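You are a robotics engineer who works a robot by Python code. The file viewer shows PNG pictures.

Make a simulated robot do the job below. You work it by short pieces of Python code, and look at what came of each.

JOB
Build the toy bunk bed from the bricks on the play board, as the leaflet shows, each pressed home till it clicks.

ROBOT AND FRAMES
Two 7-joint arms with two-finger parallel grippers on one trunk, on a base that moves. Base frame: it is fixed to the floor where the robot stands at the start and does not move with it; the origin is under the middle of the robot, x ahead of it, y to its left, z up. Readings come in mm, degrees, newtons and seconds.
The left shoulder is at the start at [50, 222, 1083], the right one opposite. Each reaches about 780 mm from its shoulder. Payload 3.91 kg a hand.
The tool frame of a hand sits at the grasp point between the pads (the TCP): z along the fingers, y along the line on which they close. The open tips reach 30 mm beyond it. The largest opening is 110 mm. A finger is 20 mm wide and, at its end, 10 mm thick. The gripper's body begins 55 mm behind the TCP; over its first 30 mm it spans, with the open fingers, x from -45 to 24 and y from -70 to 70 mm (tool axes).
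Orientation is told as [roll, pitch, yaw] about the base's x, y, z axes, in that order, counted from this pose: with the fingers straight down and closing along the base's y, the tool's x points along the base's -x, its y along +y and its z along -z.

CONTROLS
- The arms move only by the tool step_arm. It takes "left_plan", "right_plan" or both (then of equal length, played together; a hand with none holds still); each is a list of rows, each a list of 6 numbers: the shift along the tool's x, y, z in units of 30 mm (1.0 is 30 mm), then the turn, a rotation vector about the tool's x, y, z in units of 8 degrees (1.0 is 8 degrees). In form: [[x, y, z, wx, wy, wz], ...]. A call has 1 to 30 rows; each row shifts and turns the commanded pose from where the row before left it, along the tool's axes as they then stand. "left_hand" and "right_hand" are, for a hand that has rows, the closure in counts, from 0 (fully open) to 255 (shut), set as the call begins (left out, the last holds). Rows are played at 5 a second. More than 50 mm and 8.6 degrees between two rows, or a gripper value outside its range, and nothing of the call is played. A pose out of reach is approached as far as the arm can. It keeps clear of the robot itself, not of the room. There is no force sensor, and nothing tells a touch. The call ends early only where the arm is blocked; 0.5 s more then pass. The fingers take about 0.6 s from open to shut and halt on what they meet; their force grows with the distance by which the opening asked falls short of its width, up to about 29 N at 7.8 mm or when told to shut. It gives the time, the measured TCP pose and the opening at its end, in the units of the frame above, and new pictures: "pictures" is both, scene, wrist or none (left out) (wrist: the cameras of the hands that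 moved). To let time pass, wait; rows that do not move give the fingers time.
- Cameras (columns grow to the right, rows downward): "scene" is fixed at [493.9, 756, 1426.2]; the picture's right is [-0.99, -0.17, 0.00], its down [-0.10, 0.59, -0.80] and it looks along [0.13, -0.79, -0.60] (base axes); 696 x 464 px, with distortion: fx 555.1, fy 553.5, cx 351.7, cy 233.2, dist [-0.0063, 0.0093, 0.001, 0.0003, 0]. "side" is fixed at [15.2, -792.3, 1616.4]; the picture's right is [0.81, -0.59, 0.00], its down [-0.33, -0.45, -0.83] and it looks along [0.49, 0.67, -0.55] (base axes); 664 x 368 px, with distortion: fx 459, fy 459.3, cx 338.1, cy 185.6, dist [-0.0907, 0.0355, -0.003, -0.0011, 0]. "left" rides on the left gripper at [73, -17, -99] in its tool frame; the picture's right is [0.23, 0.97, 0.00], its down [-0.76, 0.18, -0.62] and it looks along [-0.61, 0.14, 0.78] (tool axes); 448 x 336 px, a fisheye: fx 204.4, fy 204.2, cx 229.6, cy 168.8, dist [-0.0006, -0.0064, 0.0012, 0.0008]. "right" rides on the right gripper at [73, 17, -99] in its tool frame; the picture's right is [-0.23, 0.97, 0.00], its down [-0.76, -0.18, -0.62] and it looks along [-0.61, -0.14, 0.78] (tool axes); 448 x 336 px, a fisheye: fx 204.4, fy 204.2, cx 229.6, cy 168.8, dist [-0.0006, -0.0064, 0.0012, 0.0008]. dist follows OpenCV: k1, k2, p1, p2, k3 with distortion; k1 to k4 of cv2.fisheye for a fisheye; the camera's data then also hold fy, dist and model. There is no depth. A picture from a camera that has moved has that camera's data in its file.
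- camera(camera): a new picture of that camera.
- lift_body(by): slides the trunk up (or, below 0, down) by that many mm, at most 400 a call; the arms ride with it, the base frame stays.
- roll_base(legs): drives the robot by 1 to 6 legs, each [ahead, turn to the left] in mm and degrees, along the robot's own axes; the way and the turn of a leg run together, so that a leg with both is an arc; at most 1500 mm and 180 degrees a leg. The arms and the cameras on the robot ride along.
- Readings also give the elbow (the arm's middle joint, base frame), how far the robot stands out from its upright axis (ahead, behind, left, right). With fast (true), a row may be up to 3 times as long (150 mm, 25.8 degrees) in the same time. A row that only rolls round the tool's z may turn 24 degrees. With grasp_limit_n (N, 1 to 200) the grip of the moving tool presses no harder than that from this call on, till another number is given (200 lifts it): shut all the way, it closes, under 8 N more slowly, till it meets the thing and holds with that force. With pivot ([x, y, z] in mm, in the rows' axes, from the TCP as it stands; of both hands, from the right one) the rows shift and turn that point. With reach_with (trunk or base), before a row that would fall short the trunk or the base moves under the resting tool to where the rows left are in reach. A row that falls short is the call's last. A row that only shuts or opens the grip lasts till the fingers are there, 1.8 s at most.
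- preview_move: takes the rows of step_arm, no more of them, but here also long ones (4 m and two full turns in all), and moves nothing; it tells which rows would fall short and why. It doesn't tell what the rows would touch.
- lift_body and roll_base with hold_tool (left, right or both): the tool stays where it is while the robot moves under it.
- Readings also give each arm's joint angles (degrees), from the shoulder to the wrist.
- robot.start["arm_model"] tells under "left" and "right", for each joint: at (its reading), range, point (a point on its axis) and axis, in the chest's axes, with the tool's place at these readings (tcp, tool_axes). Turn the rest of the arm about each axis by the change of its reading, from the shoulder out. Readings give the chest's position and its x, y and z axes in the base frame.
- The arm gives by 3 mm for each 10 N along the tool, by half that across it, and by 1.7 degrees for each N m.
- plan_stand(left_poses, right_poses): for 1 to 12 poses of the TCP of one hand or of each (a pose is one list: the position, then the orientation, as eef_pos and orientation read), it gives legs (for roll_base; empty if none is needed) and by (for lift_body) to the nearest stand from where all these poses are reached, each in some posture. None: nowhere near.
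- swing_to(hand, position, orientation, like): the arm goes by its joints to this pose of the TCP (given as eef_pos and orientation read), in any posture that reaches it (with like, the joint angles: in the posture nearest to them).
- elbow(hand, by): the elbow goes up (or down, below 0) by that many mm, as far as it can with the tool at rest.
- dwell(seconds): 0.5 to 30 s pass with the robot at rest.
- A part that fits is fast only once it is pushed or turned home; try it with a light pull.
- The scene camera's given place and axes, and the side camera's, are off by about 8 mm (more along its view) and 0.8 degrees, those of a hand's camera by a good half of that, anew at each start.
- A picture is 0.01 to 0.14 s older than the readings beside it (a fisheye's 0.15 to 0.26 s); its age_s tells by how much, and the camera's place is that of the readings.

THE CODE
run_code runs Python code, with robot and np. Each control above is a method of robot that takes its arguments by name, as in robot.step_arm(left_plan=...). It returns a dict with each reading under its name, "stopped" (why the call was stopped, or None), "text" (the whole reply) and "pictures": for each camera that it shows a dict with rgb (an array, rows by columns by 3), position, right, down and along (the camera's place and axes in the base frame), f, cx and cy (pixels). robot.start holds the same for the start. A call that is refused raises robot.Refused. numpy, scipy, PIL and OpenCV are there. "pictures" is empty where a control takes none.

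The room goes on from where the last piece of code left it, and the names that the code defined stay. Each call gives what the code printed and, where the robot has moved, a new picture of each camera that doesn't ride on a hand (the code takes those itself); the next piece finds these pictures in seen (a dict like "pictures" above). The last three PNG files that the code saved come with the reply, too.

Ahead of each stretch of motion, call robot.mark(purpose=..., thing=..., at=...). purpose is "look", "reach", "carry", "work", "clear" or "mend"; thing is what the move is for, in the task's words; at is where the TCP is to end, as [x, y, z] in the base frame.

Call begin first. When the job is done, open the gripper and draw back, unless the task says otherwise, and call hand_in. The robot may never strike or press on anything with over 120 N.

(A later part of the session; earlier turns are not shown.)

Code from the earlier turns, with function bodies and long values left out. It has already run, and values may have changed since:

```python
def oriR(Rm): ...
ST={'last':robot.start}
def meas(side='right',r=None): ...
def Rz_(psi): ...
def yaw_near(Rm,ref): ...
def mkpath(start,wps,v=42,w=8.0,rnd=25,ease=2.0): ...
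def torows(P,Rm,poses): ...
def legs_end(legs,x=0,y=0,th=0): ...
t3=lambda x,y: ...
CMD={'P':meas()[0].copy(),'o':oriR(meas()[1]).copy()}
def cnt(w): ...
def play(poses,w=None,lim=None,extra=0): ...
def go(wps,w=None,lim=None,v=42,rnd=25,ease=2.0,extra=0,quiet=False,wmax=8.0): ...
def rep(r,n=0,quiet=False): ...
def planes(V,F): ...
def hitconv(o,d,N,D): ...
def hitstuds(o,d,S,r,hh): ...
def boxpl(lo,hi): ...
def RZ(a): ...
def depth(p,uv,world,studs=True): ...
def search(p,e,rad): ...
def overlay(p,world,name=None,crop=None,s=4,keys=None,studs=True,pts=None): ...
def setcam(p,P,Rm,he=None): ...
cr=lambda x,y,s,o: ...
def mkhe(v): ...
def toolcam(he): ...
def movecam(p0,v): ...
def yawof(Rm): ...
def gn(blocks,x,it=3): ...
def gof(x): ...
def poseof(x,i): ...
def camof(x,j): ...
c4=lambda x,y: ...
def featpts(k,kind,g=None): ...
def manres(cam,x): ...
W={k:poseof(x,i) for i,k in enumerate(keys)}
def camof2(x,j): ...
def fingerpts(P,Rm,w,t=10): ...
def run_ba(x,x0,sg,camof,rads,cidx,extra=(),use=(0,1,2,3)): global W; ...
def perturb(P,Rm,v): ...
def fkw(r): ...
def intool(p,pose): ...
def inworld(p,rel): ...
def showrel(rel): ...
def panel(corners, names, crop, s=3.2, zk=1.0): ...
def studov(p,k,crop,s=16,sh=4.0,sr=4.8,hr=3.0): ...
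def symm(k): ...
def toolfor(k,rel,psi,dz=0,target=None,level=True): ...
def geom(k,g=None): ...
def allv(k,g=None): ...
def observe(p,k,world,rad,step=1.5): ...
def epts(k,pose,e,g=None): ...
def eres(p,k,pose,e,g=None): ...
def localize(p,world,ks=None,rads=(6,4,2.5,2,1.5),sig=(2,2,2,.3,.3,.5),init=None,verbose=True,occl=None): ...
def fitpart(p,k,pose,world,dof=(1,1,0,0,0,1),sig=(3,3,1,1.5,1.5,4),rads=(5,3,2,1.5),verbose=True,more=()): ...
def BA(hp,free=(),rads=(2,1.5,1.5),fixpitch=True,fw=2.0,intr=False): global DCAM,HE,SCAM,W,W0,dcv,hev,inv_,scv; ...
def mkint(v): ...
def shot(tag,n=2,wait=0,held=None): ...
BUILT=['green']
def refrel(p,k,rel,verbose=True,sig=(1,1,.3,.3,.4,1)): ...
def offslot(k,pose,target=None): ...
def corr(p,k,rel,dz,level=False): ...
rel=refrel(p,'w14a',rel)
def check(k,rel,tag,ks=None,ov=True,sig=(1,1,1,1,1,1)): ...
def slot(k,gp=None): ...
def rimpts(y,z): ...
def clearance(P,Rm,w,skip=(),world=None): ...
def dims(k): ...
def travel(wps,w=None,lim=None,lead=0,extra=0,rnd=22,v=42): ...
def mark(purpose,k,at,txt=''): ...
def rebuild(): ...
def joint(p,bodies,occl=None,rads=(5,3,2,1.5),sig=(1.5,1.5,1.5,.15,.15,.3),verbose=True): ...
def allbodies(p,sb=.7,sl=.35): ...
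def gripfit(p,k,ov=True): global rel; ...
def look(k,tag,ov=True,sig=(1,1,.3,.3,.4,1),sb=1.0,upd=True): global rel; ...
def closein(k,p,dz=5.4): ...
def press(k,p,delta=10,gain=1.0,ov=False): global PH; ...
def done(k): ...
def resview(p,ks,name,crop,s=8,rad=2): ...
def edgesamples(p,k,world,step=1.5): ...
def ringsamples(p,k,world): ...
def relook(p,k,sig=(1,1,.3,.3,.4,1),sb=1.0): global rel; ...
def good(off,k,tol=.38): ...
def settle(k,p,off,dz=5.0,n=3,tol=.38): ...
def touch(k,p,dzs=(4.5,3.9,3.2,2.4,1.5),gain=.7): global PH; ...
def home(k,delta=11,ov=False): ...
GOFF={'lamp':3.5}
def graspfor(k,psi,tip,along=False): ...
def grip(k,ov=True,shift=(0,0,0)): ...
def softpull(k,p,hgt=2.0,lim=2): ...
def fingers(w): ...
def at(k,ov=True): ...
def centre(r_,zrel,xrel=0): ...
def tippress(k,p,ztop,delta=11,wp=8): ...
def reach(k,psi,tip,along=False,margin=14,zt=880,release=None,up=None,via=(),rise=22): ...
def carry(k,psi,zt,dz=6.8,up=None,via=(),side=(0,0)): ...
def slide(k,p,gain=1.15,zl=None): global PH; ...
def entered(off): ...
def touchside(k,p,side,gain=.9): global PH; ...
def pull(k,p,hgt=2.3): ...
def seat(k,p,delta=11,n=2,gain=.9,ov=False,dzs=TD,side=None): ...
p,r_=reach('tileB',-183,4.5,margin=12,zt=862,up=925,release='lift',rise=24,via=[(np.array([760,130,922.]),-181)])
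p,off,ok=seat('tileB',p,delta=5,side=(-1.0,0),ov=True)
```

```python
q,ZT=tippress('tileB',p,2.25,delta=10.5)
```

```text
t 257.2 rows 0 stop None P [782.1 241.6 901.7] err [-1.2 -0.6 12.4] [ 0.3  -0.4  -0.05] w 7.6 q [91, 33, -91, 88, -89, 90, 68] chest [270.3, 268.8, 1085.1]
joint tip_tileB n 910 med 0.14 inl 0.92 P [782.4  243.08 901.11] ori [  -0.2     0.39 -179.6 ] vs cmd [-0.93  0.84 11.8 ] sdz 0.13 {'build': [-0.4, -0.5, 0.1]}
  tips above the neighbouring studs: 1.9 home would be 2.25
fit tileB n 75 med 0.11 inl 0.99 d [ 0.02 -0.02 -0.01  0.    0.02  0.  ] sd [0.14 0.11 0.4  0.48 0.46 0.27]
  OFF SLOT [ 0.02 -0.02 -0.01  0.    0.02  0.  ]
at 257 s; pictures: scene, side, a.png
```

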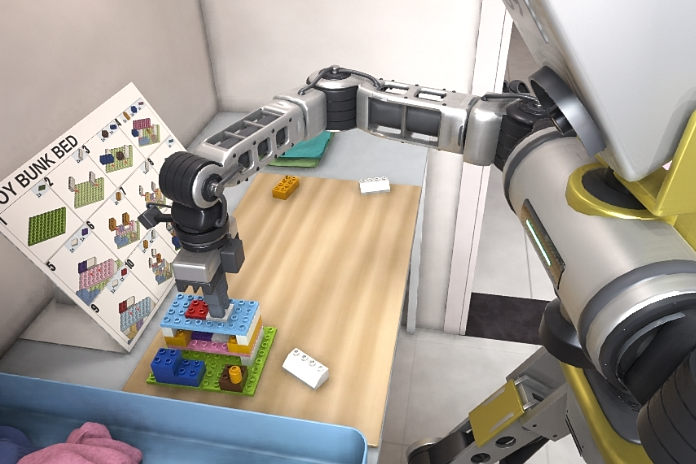

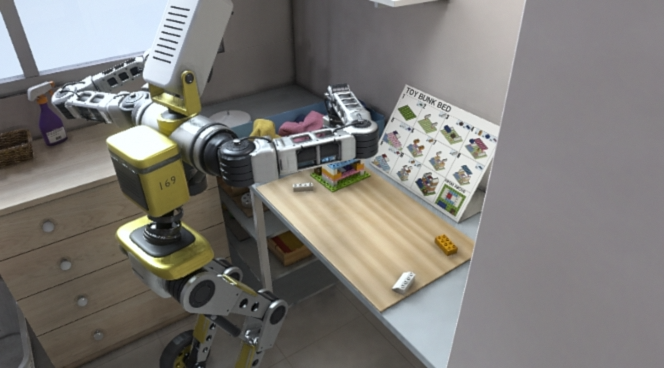

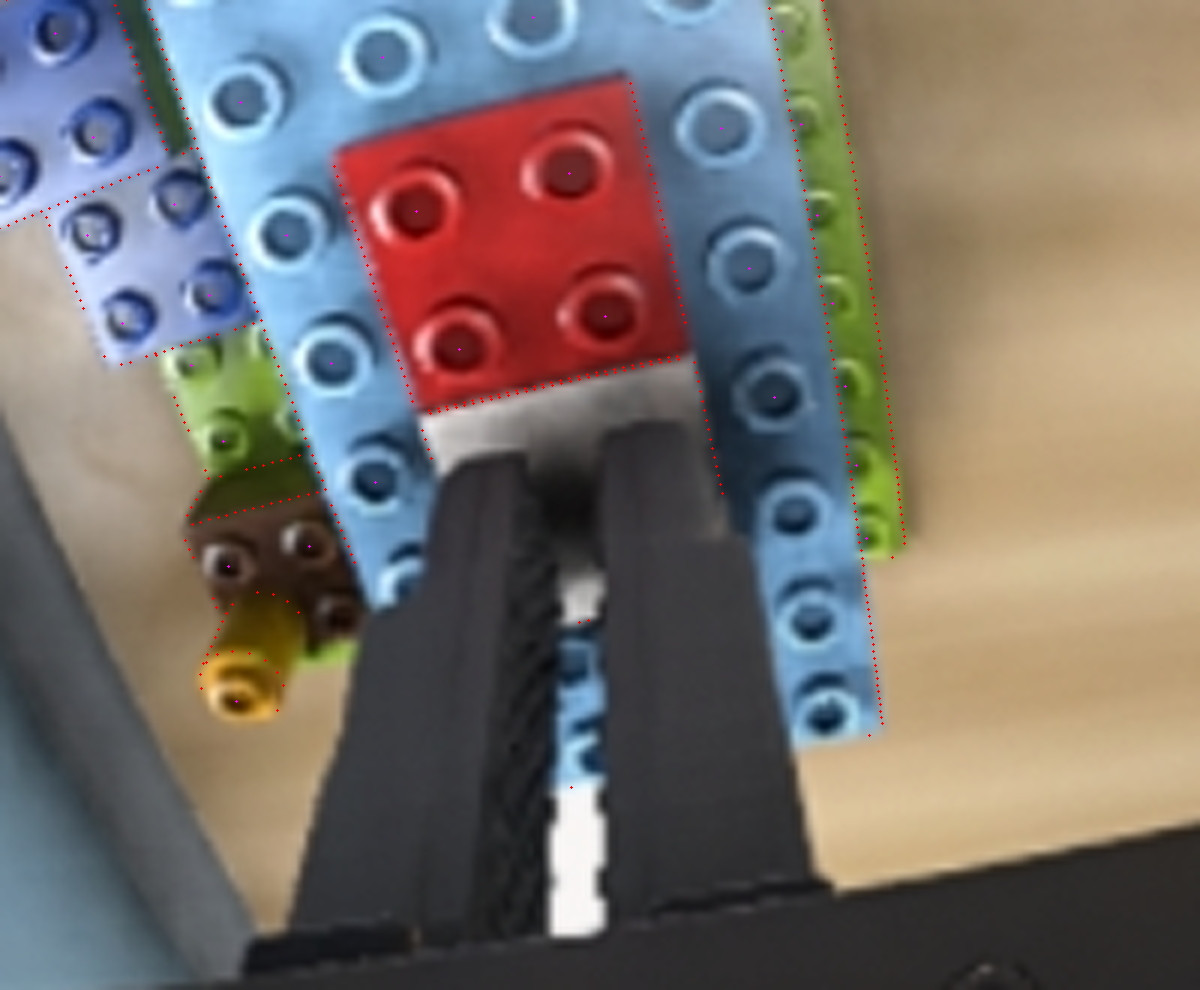

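```python
done('tileB')
def ray_(c,u,v):
    d=np.array(c['right'])*(u-c['cx'])/c['f']+np.array(c['down'])*(v-c['cy'])/c['f']+np.array(c['along']); return np.array(c['position'],float),d/np.linalg.norm(d)
def tri_(a,b):
    A=np.zeros((3,3));B=np.zeros(3)
    for o,d in (a,b): M=np.eye(3)-np.outer(d,d); A+=M;B+=M@o
    return np.linalg.solve(A,B)
for a,b in [((228,200),(458,222)),((129,352),(370,163)),((132,83),(503,135))]:
    print(tri_(ray_(seen['scene'],*a),ray_(seen['side'],*b)).round(0))
for k,psi in (('or3',-193.5),('slopeA',-118.5),('slopeB',-249)):
    Pg,y,wd=graspfor(k,psi,9,True); print(k,Pg.round(1),y,wd,clearance(Pg,Rz_(y),wd+14,skip=(k,)))
```

```text
[ 912. -150.  793.]
[920. 262. 790.]
[1056. -144. 1033.]
or3 [ 812.6 -206.6  825.5] -193.56330189852076 64 []
slopeA [654.2 267.8 825.5] -119.22584772616318 64 [(16.8, 'green'), (24.6, 'lblue'), (24.6, 'or2')]
slopeB [ 624.5 -241.2  825.5] -248.98222644376634 64 []
at 257 s; pictures: none, as the robot has not moved
```

```python
p,r_=reach('or3',-193.5,9,along=True,margin=14,zt=872,up=922,release='lift',rise=24,via=[(np.array([790,130,920.]),-183)])
print(r_[0])
```

```text
grasp [ 812.6 -206.6  825.5] -193.6 []
t 258.1 rows 2 stop None P [782.1 241.6 915.7] err [-1.2 -0.6  2.4] [-0.1  -0.2  -0.05] w 7.6 q [93, 33, -90, 88, -88, 92, 68] chest [272.8, 269.1, 1083.4]
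t 261.4 rows 14 stop None P [ 809.9 -206.5  825. ] err [-4.5 -0.6  0.8] [-0.17  0.14 -0.04] w 77.6 q [78, 75, -89, 63, -88, 80, 14] chest [270.6, 268.4, 1085.4]
joint at_or3 n 308 med 0.12 inl 0.95 P [ 811.44 -206.35  825.29] ori [  0.22  -0.14 166.26] vs cmd [-2.96 -0.4   1.06] sdz 0.24 {'or3': [-0.5, 0.3, 0.0]}
  in hand: t [ 0.74 -0.26 38.76] euler [ -0.14  -0.22 -89.83]
[ 0.73571878 -0.25885721 38.75846685]
at 261 s; pictures: scene, side
```

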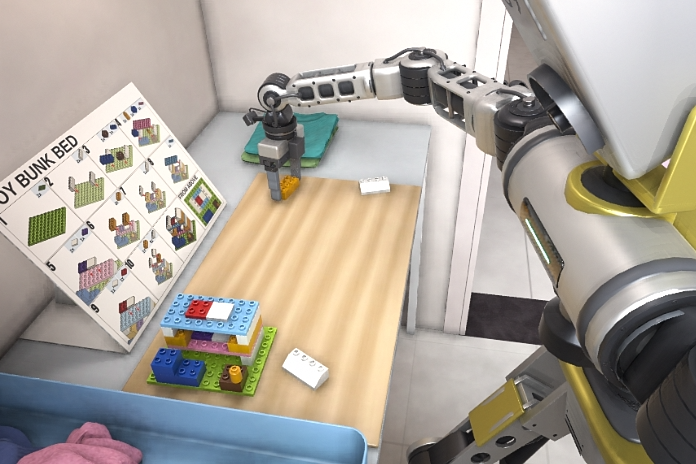

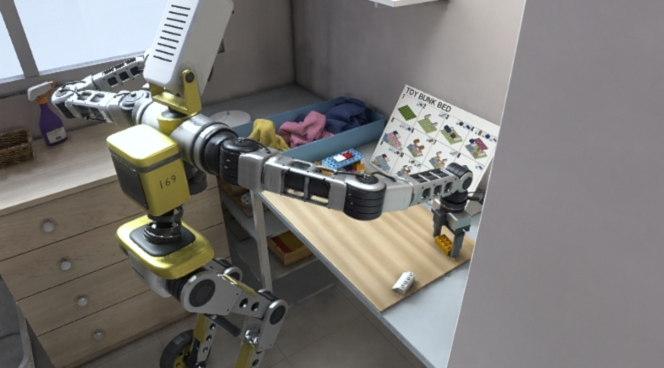

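```python
p=grip('or3'); print(rel[0])
assert abs(rel[0][0])<2.5 and abs(rel[0][1]+.5)<1.2 and 37<rel[0][2]<41 and 61<ST['last']['right_width']<65
p,off=carry('or3',-180,928,dz=9,up=870,via=[(np.array([762,120,928.]),-183)],side=(-1.2,0)); print(off)
```

```text
t 262.4 rows 1 stop None P [ 809.9 -206.5  824.9] err [-4.5 -0.6  0.7] [-0.27  0.17 -0.04] w 62.4 q [78, 75, -89, 63, -88, 80, 14] chest [270.7, 268.4, 1085.4]
joint grip_or3 n 259 med 0.13 inl 0.95 P [ 810.68 -206.02  825.53] ori [  0.34  -0.12 166.24] vs cmd [-3.71 -0.08  1.3 ] sdz 0.37 {'or3': [-0.6, 0.1, -0.0]}
  in hand: t [ 0.91 -0.75 39.  ] euler [ -0.12  -0.34 -89.82]
[ 0.90772988 -0.75169676 38.9955774 ]
place [751.  242.4 910.4] [   0.     0.  -179.4] finger room when home [(4.3, 'lblue'), (10.2, 'w14d'), (16.6, 'tileB')]
t 266.3 rows 15 stop None P [747.3 243.1 913.7] err [-2.5  0.7  3.3] [-0.1   0.2  -0.16] w 62.4 q [93, 35, -90, 97, -87, 91, 75] chest [272.0, 268.6, 1082.3]
joint hover_or3 n 762 med 0.14 inl 0.93 P [746.99 242.29 913.  ] ori [   0.15   -0.2  -179.35] vs cmd [-2.86 -0.15  2.59] sdz 0.16 {'build': [-0.7, -1.1, 0.3]}
fit or3 n 308 med 0.17 inl 0.95 d [-0.06 -0.21  0.22 -0.56  0.02  0.01] sd [0.12 0.11 0.21 0.2  0.34 0.21]
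  in hand: t [ 1.21 -0.69 38.78] euler [ -0.69  -0.33 -89.8 ]
  OFF SLOT [-1.79  1.59 10.61  0.17 -0.49 -0.23]
[-1.79  1.59 10.61  0.17 -0.49 -0.23]
at 266 s; pictures: scene, side, g.png, a.png
```

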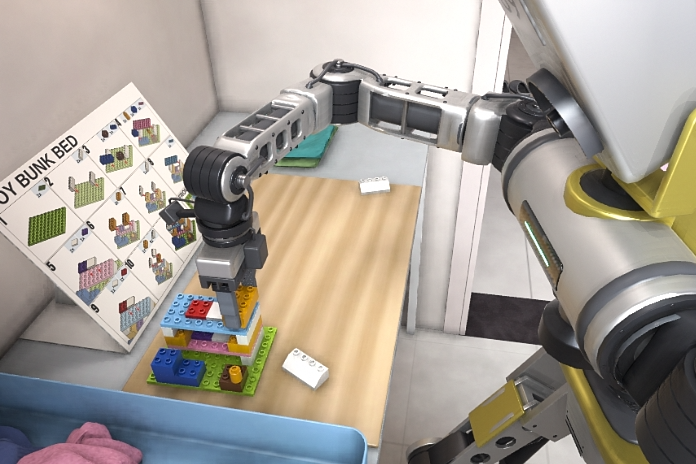

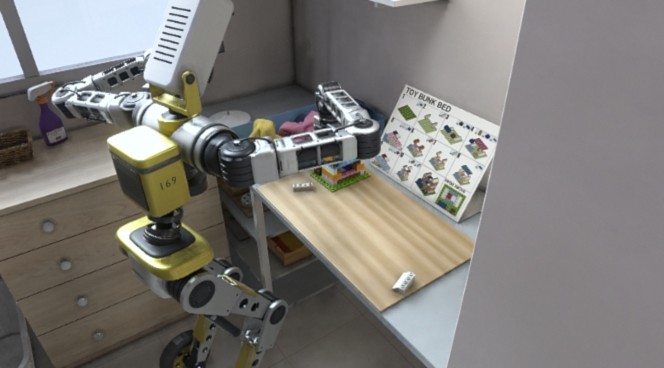

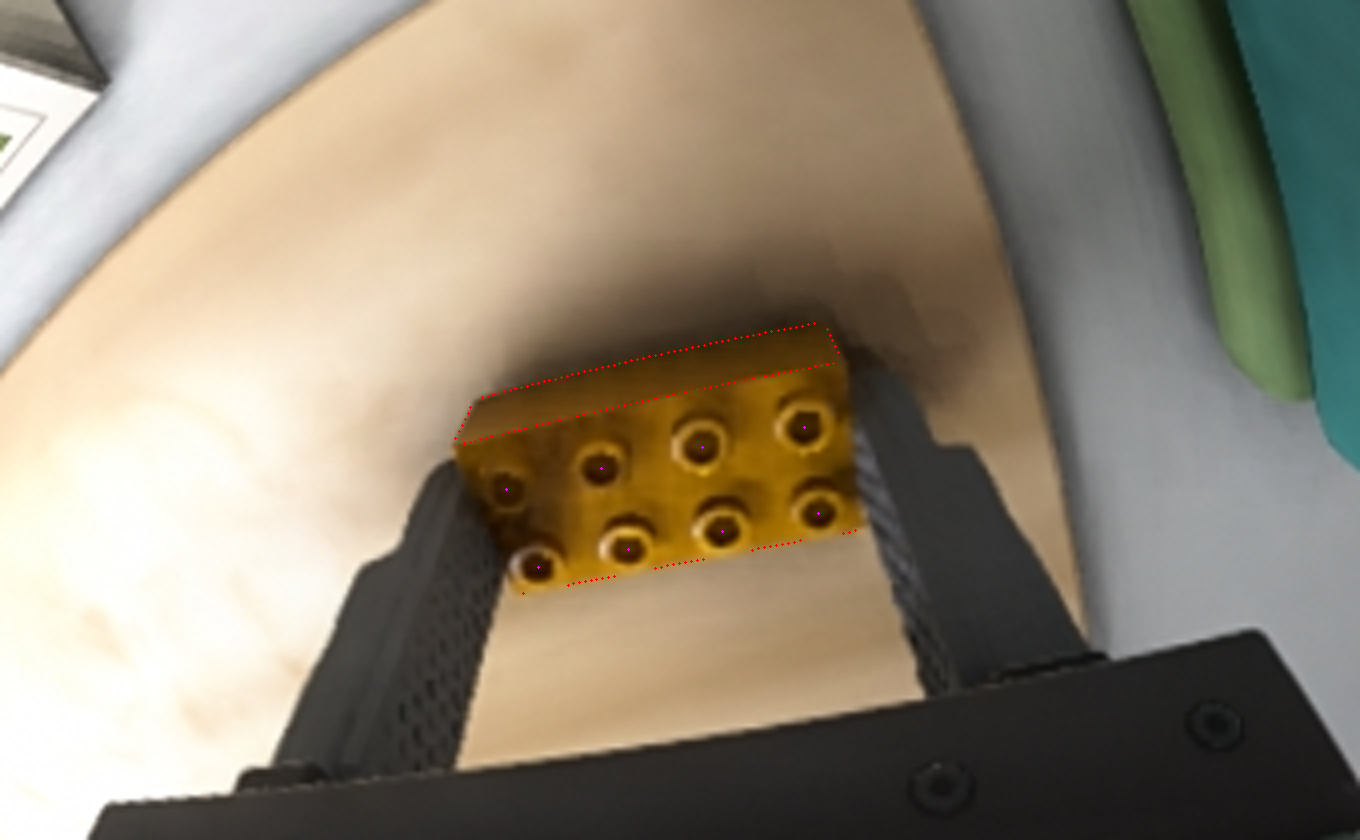

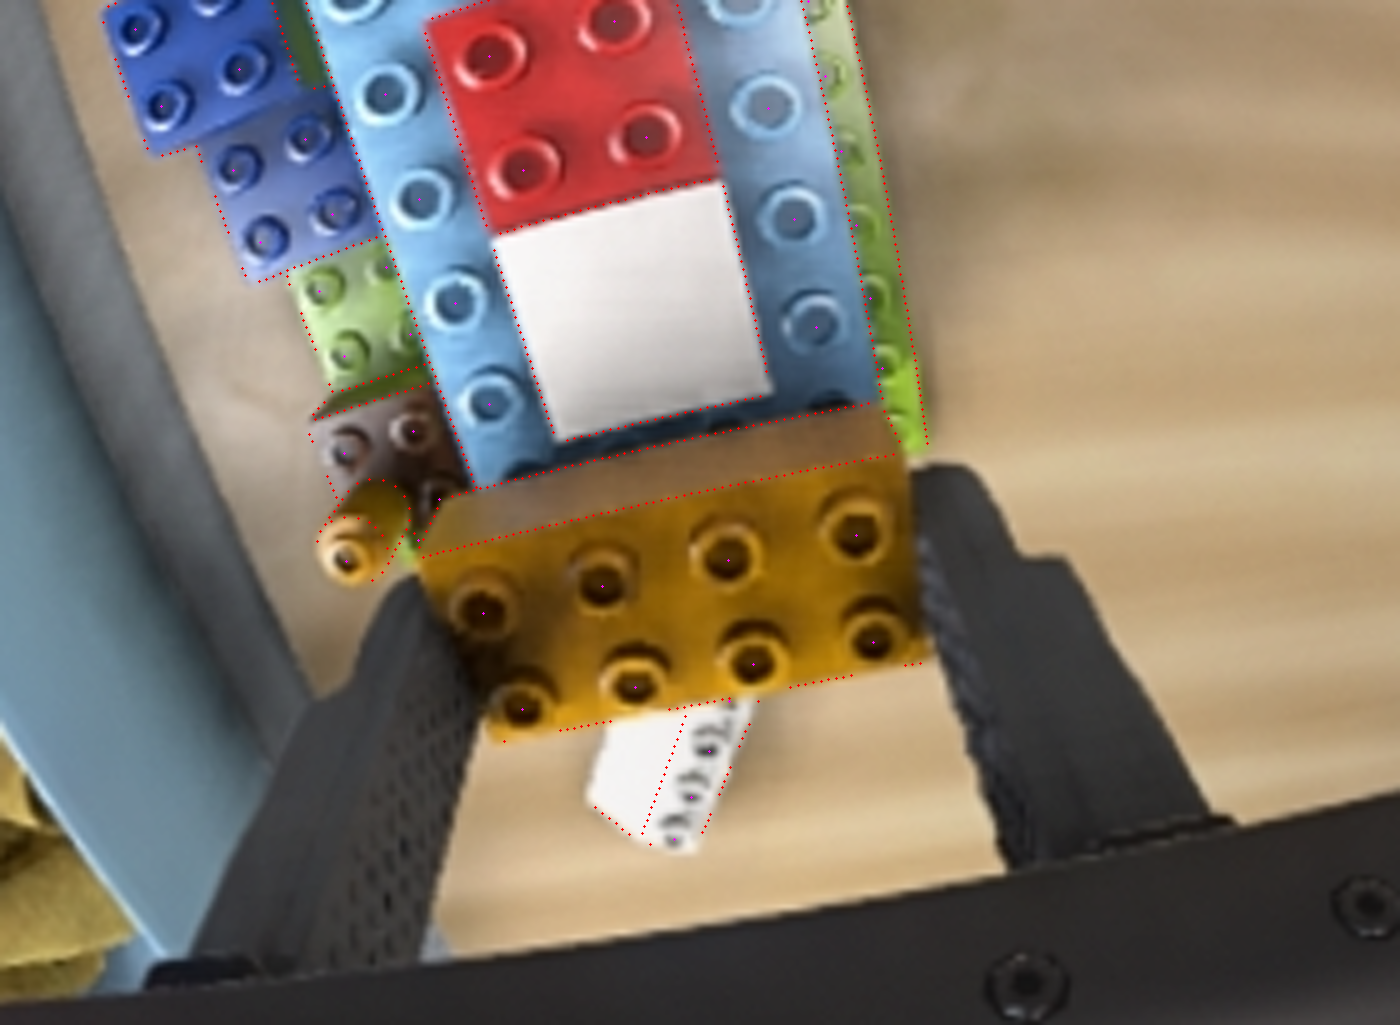

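```python
p,off,ok=seat('or3',p,delta=12.5,gain=.6,side=(-.8,0),ov=True); print(off,ok)
```

```text
t 268.6 rows 9 stop None P [749.1 241.1 905.6] err [-1.8 -0.4  4.3] [-0.2  -0.   -0.49] w 62.4 q [92, 35, -91, 97, -88, 91, 74] chest [271.6, 268.6, 1082.3]
joint touch_or3 n 791 med 0.14 inl 0.92 P [748.72 240.67 905.12] ori [   0.21   -0.05 -179.55] vs cmd [-2.22 -0.84  3.82] sdz 0.15 {'build': [0.2, -0.5, -0.5]}
fit or3 n 264 med 0.12 inl 0.96 d [ 0.04 -0.    0.02 -0.07 -0.    0.01] sd [0.11 0.12 0.21 0.21 0.34 0.21]
  in hand: t [ 1.22 -0.73 38.75] euler [ -0.76  -0.33 -89.79]
  OFF SLOT [-0.    0.02  2.75  0.12 -0.7   0.05]
t 270.1 rows 5 stop None P [749.5 242.8 902.2] err [-1.4  1.3 14.9] [-0.2  -0.1  -0.49] w 62.4 q [92, 35, -91, 96, -88, 90, 74] chest [271.6, 268.8, 1082.1]
joint press_or3 n 797 med 0.14 inl 0.91 P [748.87 240.69 901.75] ori [   0.18    0.04 -179.61] vs cmd [-2.07 -0.81 14.45] sdz 0.14 {}
fit or3 n 263 med 0.12 inl 0.96 d [ 0.06 -0.03  0.13  0.23 -0.08 -0.  ] sd [0.13 0.16 0.29 0.26 0.47 0.25]
  in hand: t [ 1.2  -0.76 38.65] euler [ -0.46  -0.41 -89.8 ]
  OFF SLOT [ 0.01  0.12 -0.52  0.23 -0.5   0.03]
[ 0.01  0.12 -0.52  0.23 -0.5   0.03] True
at 270 s; pictures: scene, side, a.png
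```

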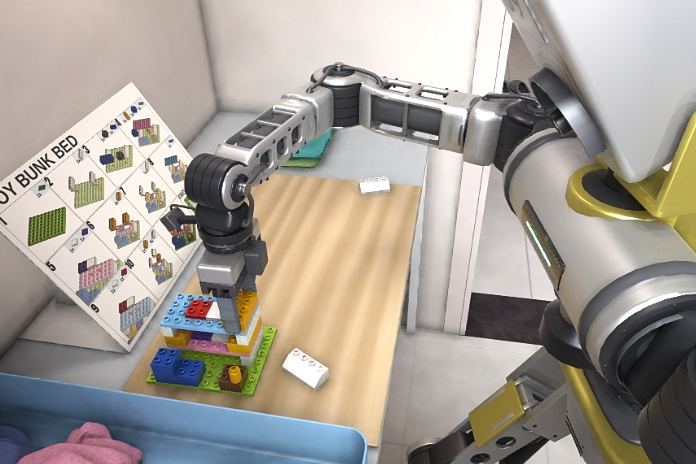

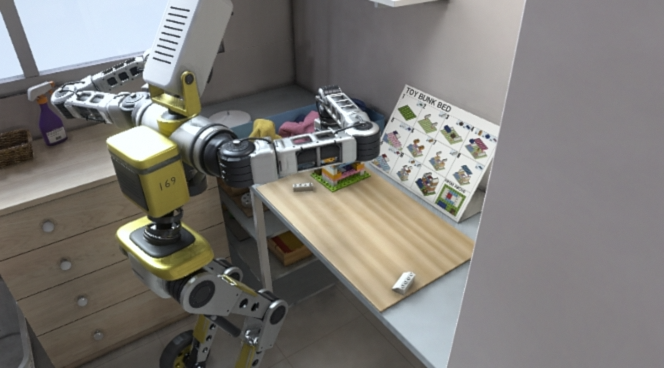

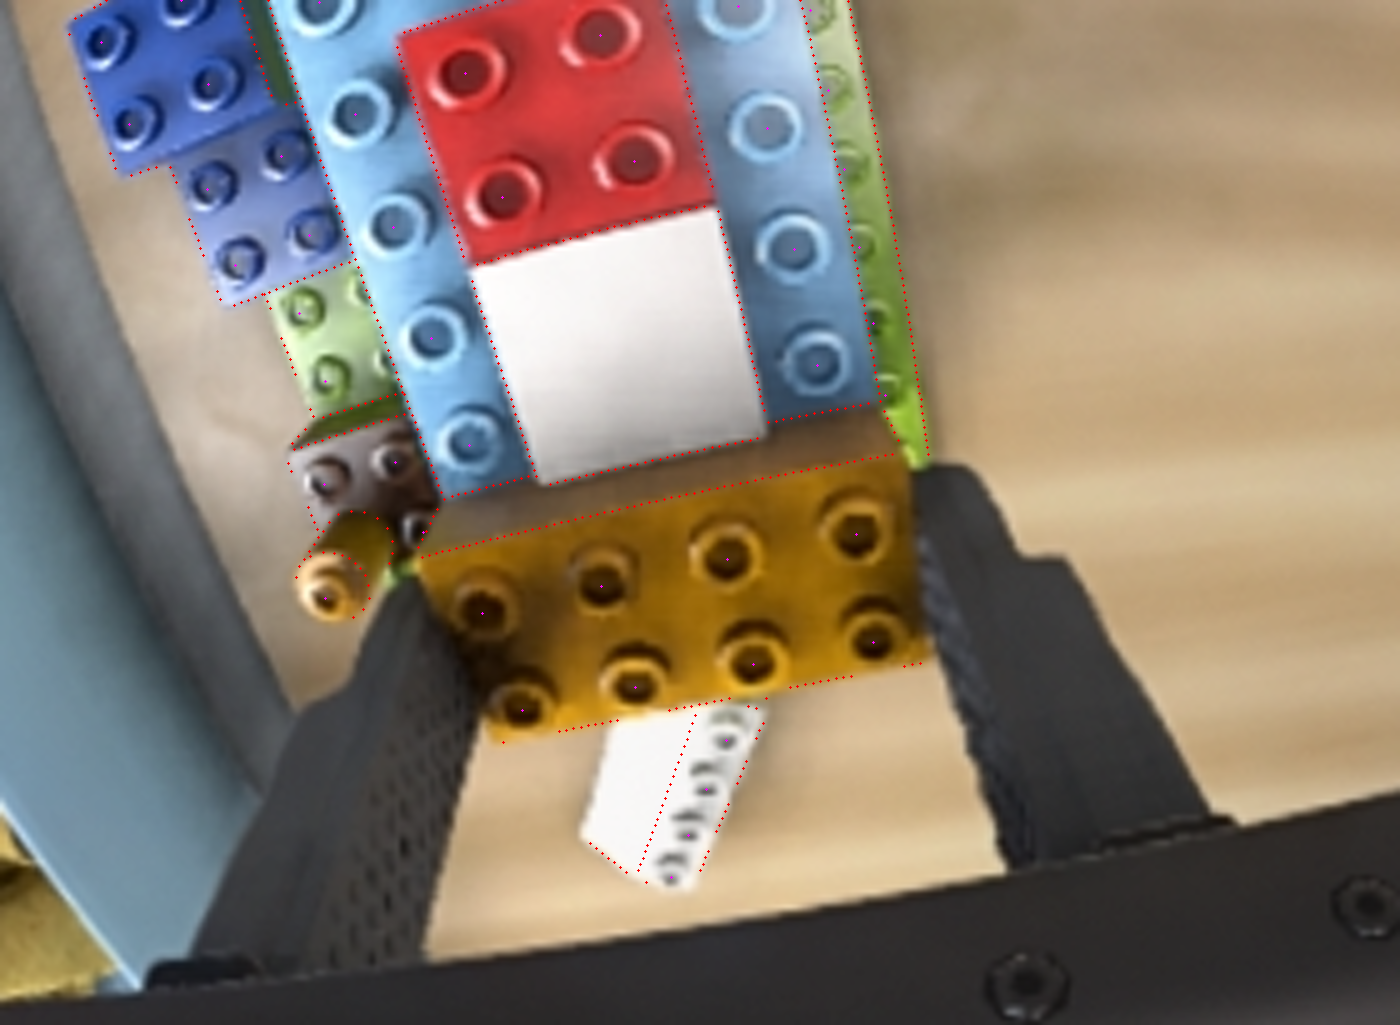

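```python
print(pull('or3',p)); print(BUILT[-3:], CMD)
```

```text
t 271.6 rows 4 stop None P [749.5 241.4 903.6] err [-1.4 -0.1  0.2] [-0.2   0.4  -0.59] w 62.4 q [92, 35, -91, 96, -88, 91, 74] chest [271.5, 268.6, 1080.7]
picture still changing 0.002384938350340136
loc pull_or3 n 761 med 0.14 inl 0.91 P [748.9  240.67 901.81] ori [   0.16    0.03 -179.61] vs cmd [-2.03 -0.83 -1.64] sd [0.1  0.08 0.16]
fit or3 n 263 med 0.11 inl 0.96 d [ 0.07 -0.04  0.13  0.19 -0.04  0.07] sd [0.13 0.16 0.3  0.28 0.53 0.28]
  hand rose by (reading) 2.3 ; part against the build [ 0.05  0.11 -0.45  0.2  -0.52  0.1 ] slip [ 0.01 -0.07 -0.13]
True
['red', 'tileB', 'or3'] {'P': array([750.93804324, 241.50207056, 900.7490474 ]), 'o': array([   0.        ,    0.        , -179.21342304])}
at 272 s; pictures: scene, side
```

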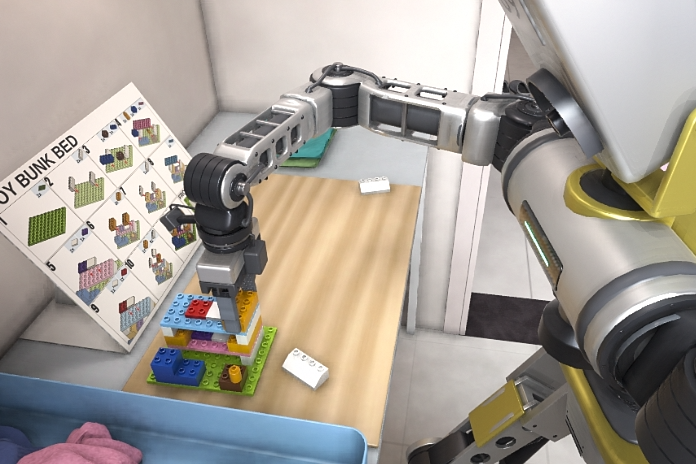

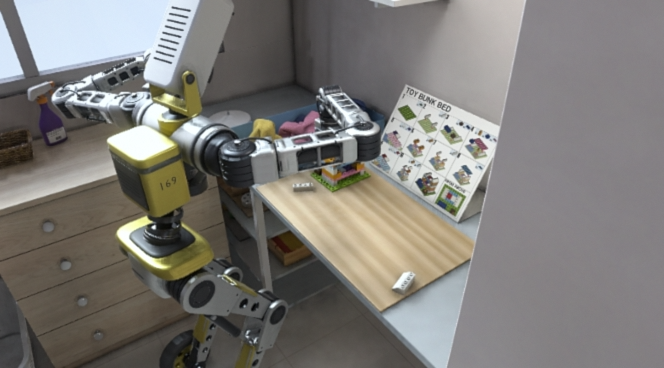

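```python
print(GOFF)
Pg,y,wd=graspfor('slopeA',-119,9,True)
Rt=Rz_(y); print(Rt.round(2))
for a in (-45,24):
    for b in (-70,70): print((Pg+Rt@np.array([a,b,0.])).round(1))
print(W['or3'][0].round(1), W['slopeA'][0].round(1))
# basket rim
for a,b in [((366,432),(262,128)),]:
    pass
from PIL import Image
im=Image.fromarray(seen['side']['rgb']).crop((220,80,440,230)).resize((1320,900),Image.LANCZOS); im.save('s.png')
```

```text
{'lamp': 3.5}
[[ 0.49  0.87  0.  ]
 [ 0.87 -0.49  0.  ]
 [ 0.    0.   -1.  ]]
[571.3 262.8 825.5]
[693.6 194.8 825.5]
[604.8 323.1 825.5]
[727.1 255.1 825.5]
[750.1 241.2 863.6] [654.3 268.1 786.5]
at 272 s; pictures: s.png
```

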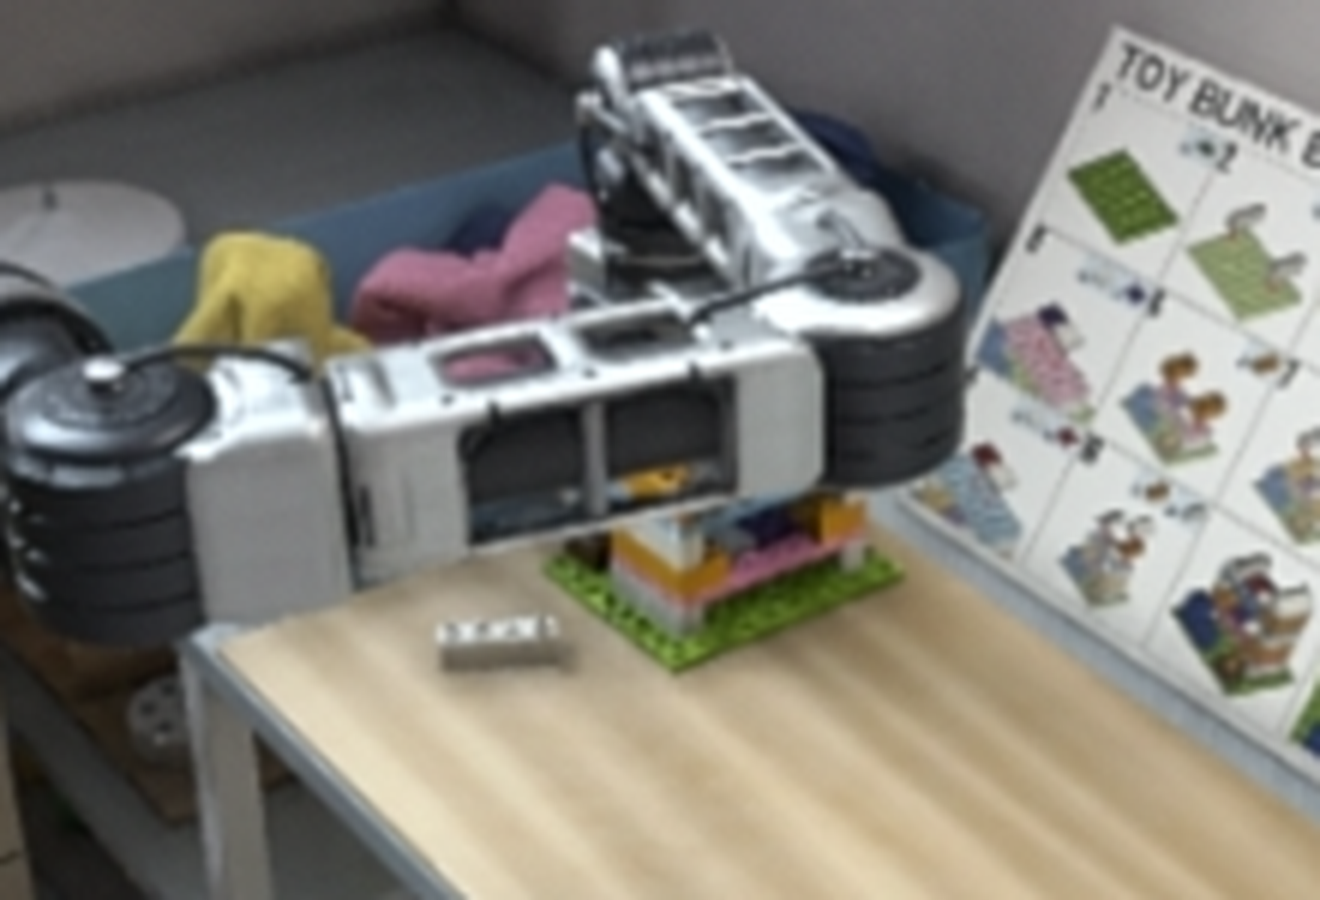

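```python
p,r_=reach('slopeA',-119,9,along=True,margin=14,zt=912,up=925,release=72,rise=24)
print(r_[0]); overlay(p,W,'a.png',(110,40,350,220),s=5)
```

```text
grasp [654.3 268.1 825.5] -119.1 [(16.1, 'green'), (20.0, 'or3'), (23.9, 'lblue')]
t 273.3 rows 3 stop None P [749.9 241.9 926.6] err [-1.   0.4  1.9] [-0.1   0.1  -0.09] w 72.7 q [94, 35, -89, 96, -86, 93, 74] chest [271.4, 268.6, 1080.7]
t 276.2 rows 12 stop None P [654.2 269.2 824.1] err [-1.9  0.4 -0.1] [ 0.    0.   -0.21] w 78.9 q [83, 32, -96, 113, -99, 84, 34] chest [271.9, 269.6, 1083.6]
joint at_slopeA n 1401 med 0.18 inl 0.85 P [653.71 269.4  824.79] ori [   0.38   -0.01 -119.33] vs cmd [-2.39  0.59  0.56] sdz 0.08 {}
  in hand: t [-0.41  0.93 38.27] euler [ 0.01  0.38 90.37]
[-0.40879145  0.92984496 38.26691091]
at 276 s; pictures: scene, side, a.png
```

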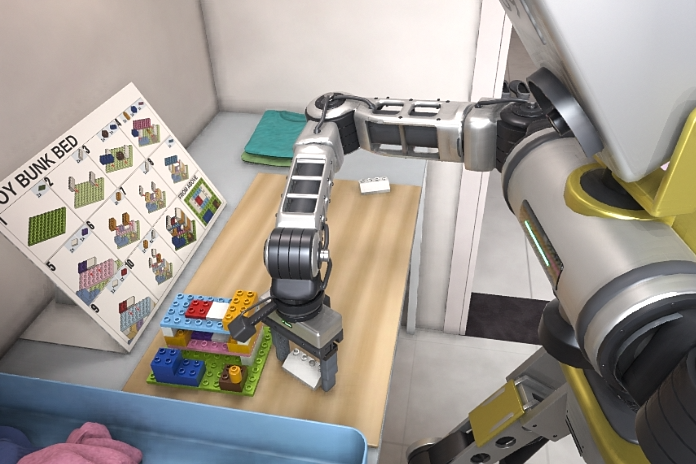

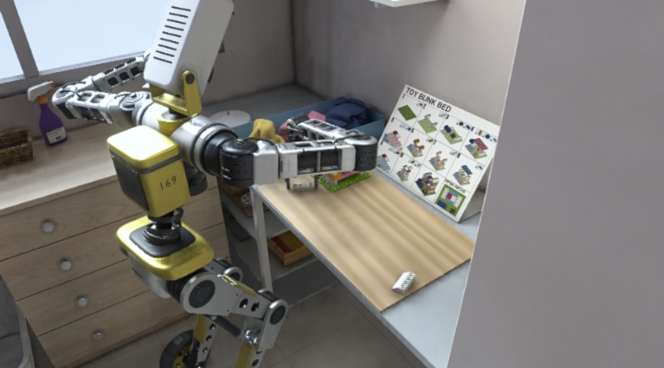

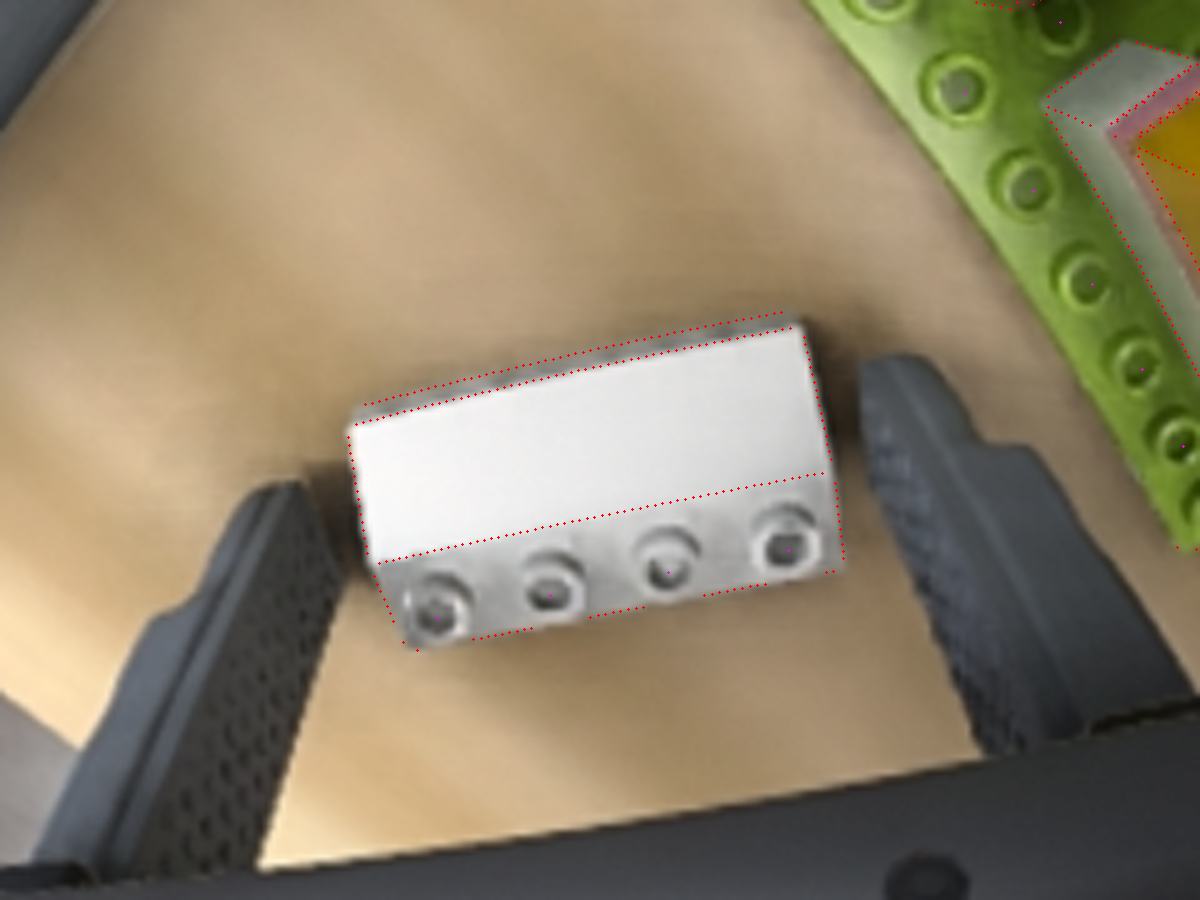

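```python
p=grip('slopeA'); print(rel[0])
assert abs(rel[0][0])<2.5 and abs(rel[0][1]+.5)<1.2 and 37<rel[0][2]<41 and 61<ST['last']['right_width']<65
Pt,o=toolfor('slopeA',rel,-180,dz=9,level=False); print(Pt,o); assert abs(o[2]+180)<3
p,off=carry('slopeA',-180,940,dz=9,up=940,side=(1.5,0)); print(off)
```

```text
t 277.4 rows 1 stop None P [654.2 269.3 824.3] err [-1.9  0.5  0.1] [ 0.04 -0.14 -0.21] w 62.5 q [83, 32, -96, 113, -99, 84, 34] chest [271.9, 269.6, 1083.6]
joint grip_slopeA n 1371 med 0.17 inl 0.84 P [653.95 269.64 824.38] ori [   0.4     0.06 -119.35] vs cmd [-2.16  0.83  0.15] sdz 0.08 {}
  in hand: t [-0.74 -0.64 37.84] euler [-0.06  0.4  90.29]
[-0.74088437 -0.63797434 37.84332637]
[846.91384546 241.86992449 910.45542594] [   0.            0.         -179.40136379]
place [848.4 242.4 909.3] [   0.     0.  -179.4] finger room when home [(3.6, 'lblue'), (9.2, 'w14c'), (16.8, 'red')]
t 280.7 rows 13 stop None P [848.6 240.9 910.4] err [-1.3 -1.5  1.1] [ 0.  -0.1  0. ] w 62.5 q [92, 25, -90, 67, -88, 91, 54] chest [271.7, 269.2, 1080.6]
joint hover_slopeA n 493 med 0.12 inl 0.97 P [848.52 241.24 910.12] ori [   0.04    0.14 -179.4 ] vs cmd [-1.39 -1.13  0.87] sdz 0.22 {}
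fit slopeA n 216 med 0.1 inl 0.97 d [ 0.04  0.14  0.21  0.03 -0.08  0.02] sd [0.14 0.12 0.22 0.28 0.35 0.24]
  in hand: t [-0.6  -0.58 37.63] euler [-0.03  0.33 90.31]
  OFF SLOT [ 1.88 -0.66  8.88  0.29 -0.11  0.09]
[ 1.88 -0.66  8.88  0.29 -0.11  0.09]
at 281 s; pictures: scene, side, g.png, a.png
```

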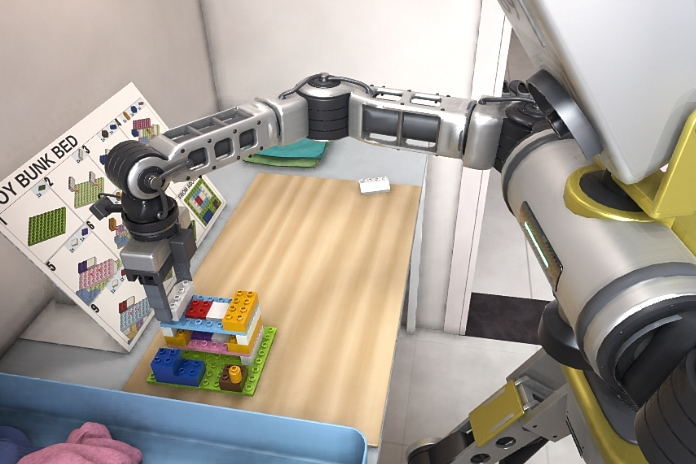

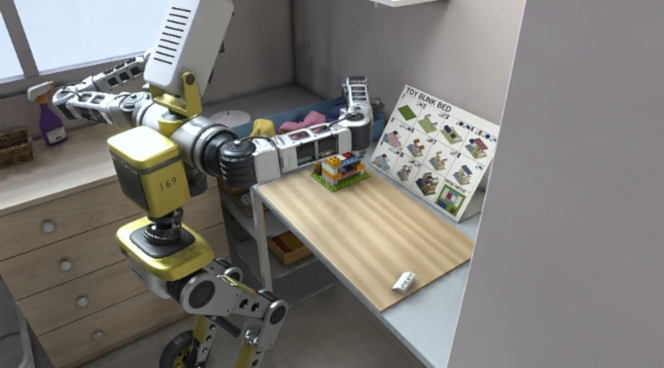

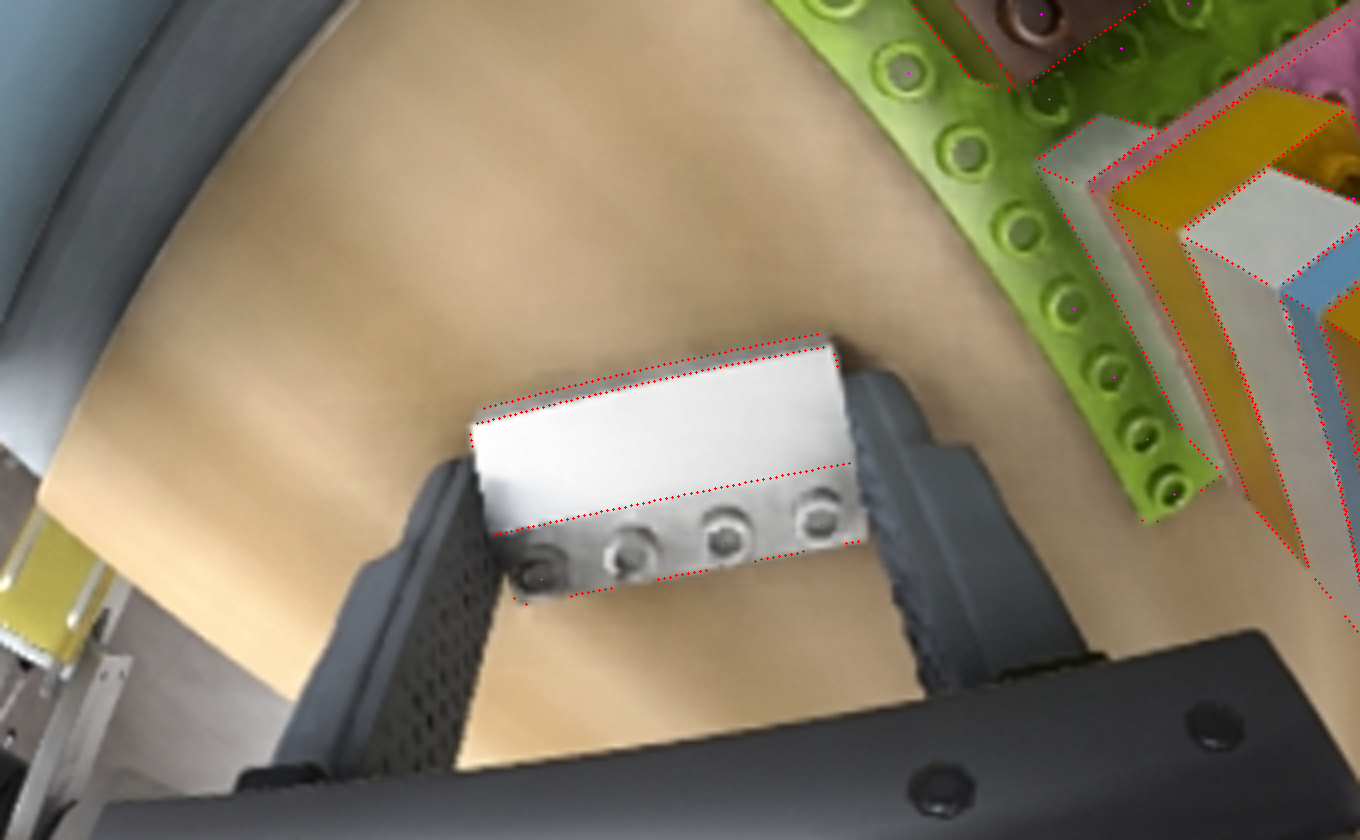

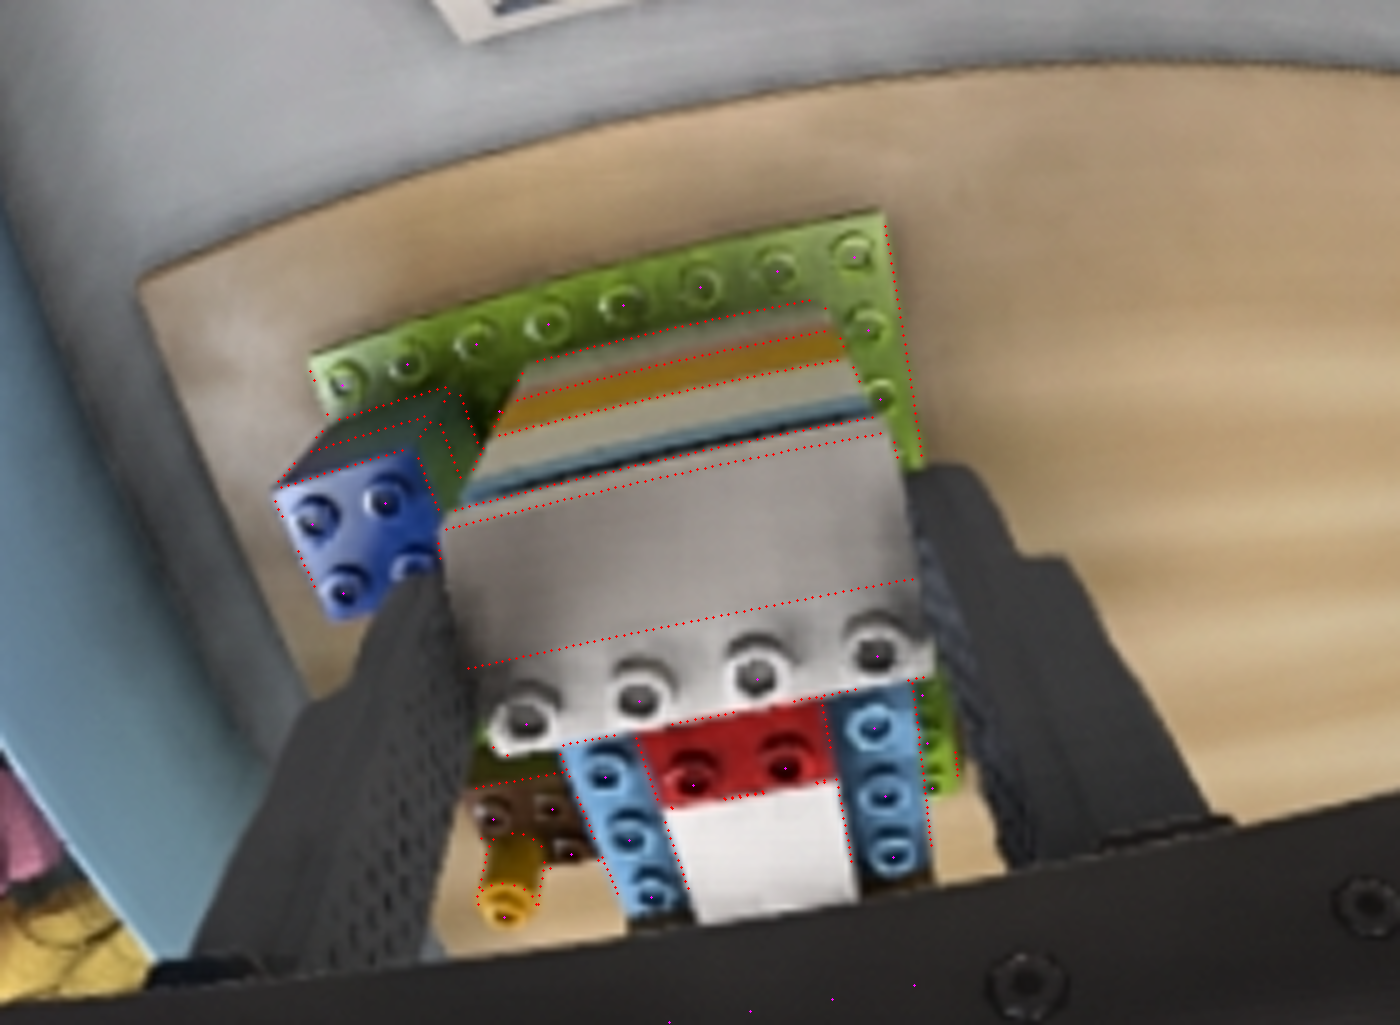

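```python
p,off,ok=seat('slopeA',p,delta=12.5,gain=.75,side=(.8,0),ov=True); print(off,ok)
```

```text
t 283.0 rows 9 stop None P [846.1 242.  905.8] err [-2.4 -0.8  3.9] [ 0.1  -0.2   0.19] w 62.5 q [92, 26, -90, 68, -89, 91, 55] chest [271.4, 269.3, 1080.6]
joint touch_slopeA n 497 med 0.12 inl 0.95 P [846.5  242.14 905.  ] ori [  -0.07    0.21 -179.31] vs cmd [-2.   -0.7   3.13] sdz 0.21 {}
fit slopeA n 219 med 0.08 inl 1.0 d [ 0.   -0.01  0.02  0.01 -0.1   0.02] sd [0.14 0.12 0.21 0.28 0.35 0.24]
  in hand: t [-0.61 -0.56 37.61] euler [-0.02  0.23 90.33]
  OFF SLOT [ 0.11 -0.11  3.77  0.29 -0.19 -0.08]
t 284.7 rows 6 stop None P [846.5 241.9 905.7] err [-1.9 -1.   3.8] [0.1  0.   0.08] w 62.5 q [92, 26, -90, 68, -88, 91, 54] chest [271.2, 269.3, 1080.7]
picture still changing 0.3240327380952381
joint slide_slopeA n 512 med 0.12 inl 0.96 P [846.74 242.15 904.94] ori [  -0.07    0.02 -179.3 ] vs cmd [-1.62 -0.79  3.07] sdz 0.2 {}
fit slopeA n 221 med 0.08 inl 1.0 d [-0.03 -0.02  0.01 -0.   -0.1   0.05] sd [0.14 0.12 0.21 0.28 0.35 0.23]
  in hand: t [-0.62 -0.59 37.62] euler [-0.03  0.23 90.36]
  OFF SLOT [ 0.2  -0.08  3.71  0.29  0.01 -0.04]
t 286.4 rows 6 stop None P [846.4 241.7 905.7] err [-1.7 -1.3  3.8] [ 0.  -0.1 -0. ] w 62.5 q [92, 26, -90, 68, -89, 91, 54] chest [271.4, 269.2, 1080.7]
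joint slide_slopeA n 488 med 0.12 inl 0.96 P [846.59 242.12 904.94] ori [  -0.01    0.15 -179.31] vs cmd [-1.51 -0.93  3.07] sdz 0.2 {}
fit slopeA n 218 med 0.07 inl 1.0 d [-0.02 -0.03 -0.01  0.01 -0.1   0.03] sd [0.14 0.12 0.21 0.28 0.35 0.24]
  in hand: t [-0.62 -0.59 37.64] euler [-0.02  0.23 90.34]
  OFF SLOT [ 0.11 -0.07  3.69  0.24 -0.13 -0.08]
NOT ENTERED
[ 0.11 -0.07  3.69  0.24 -0.13 -0.08] False
at 286 s; pictures: scene, side
```

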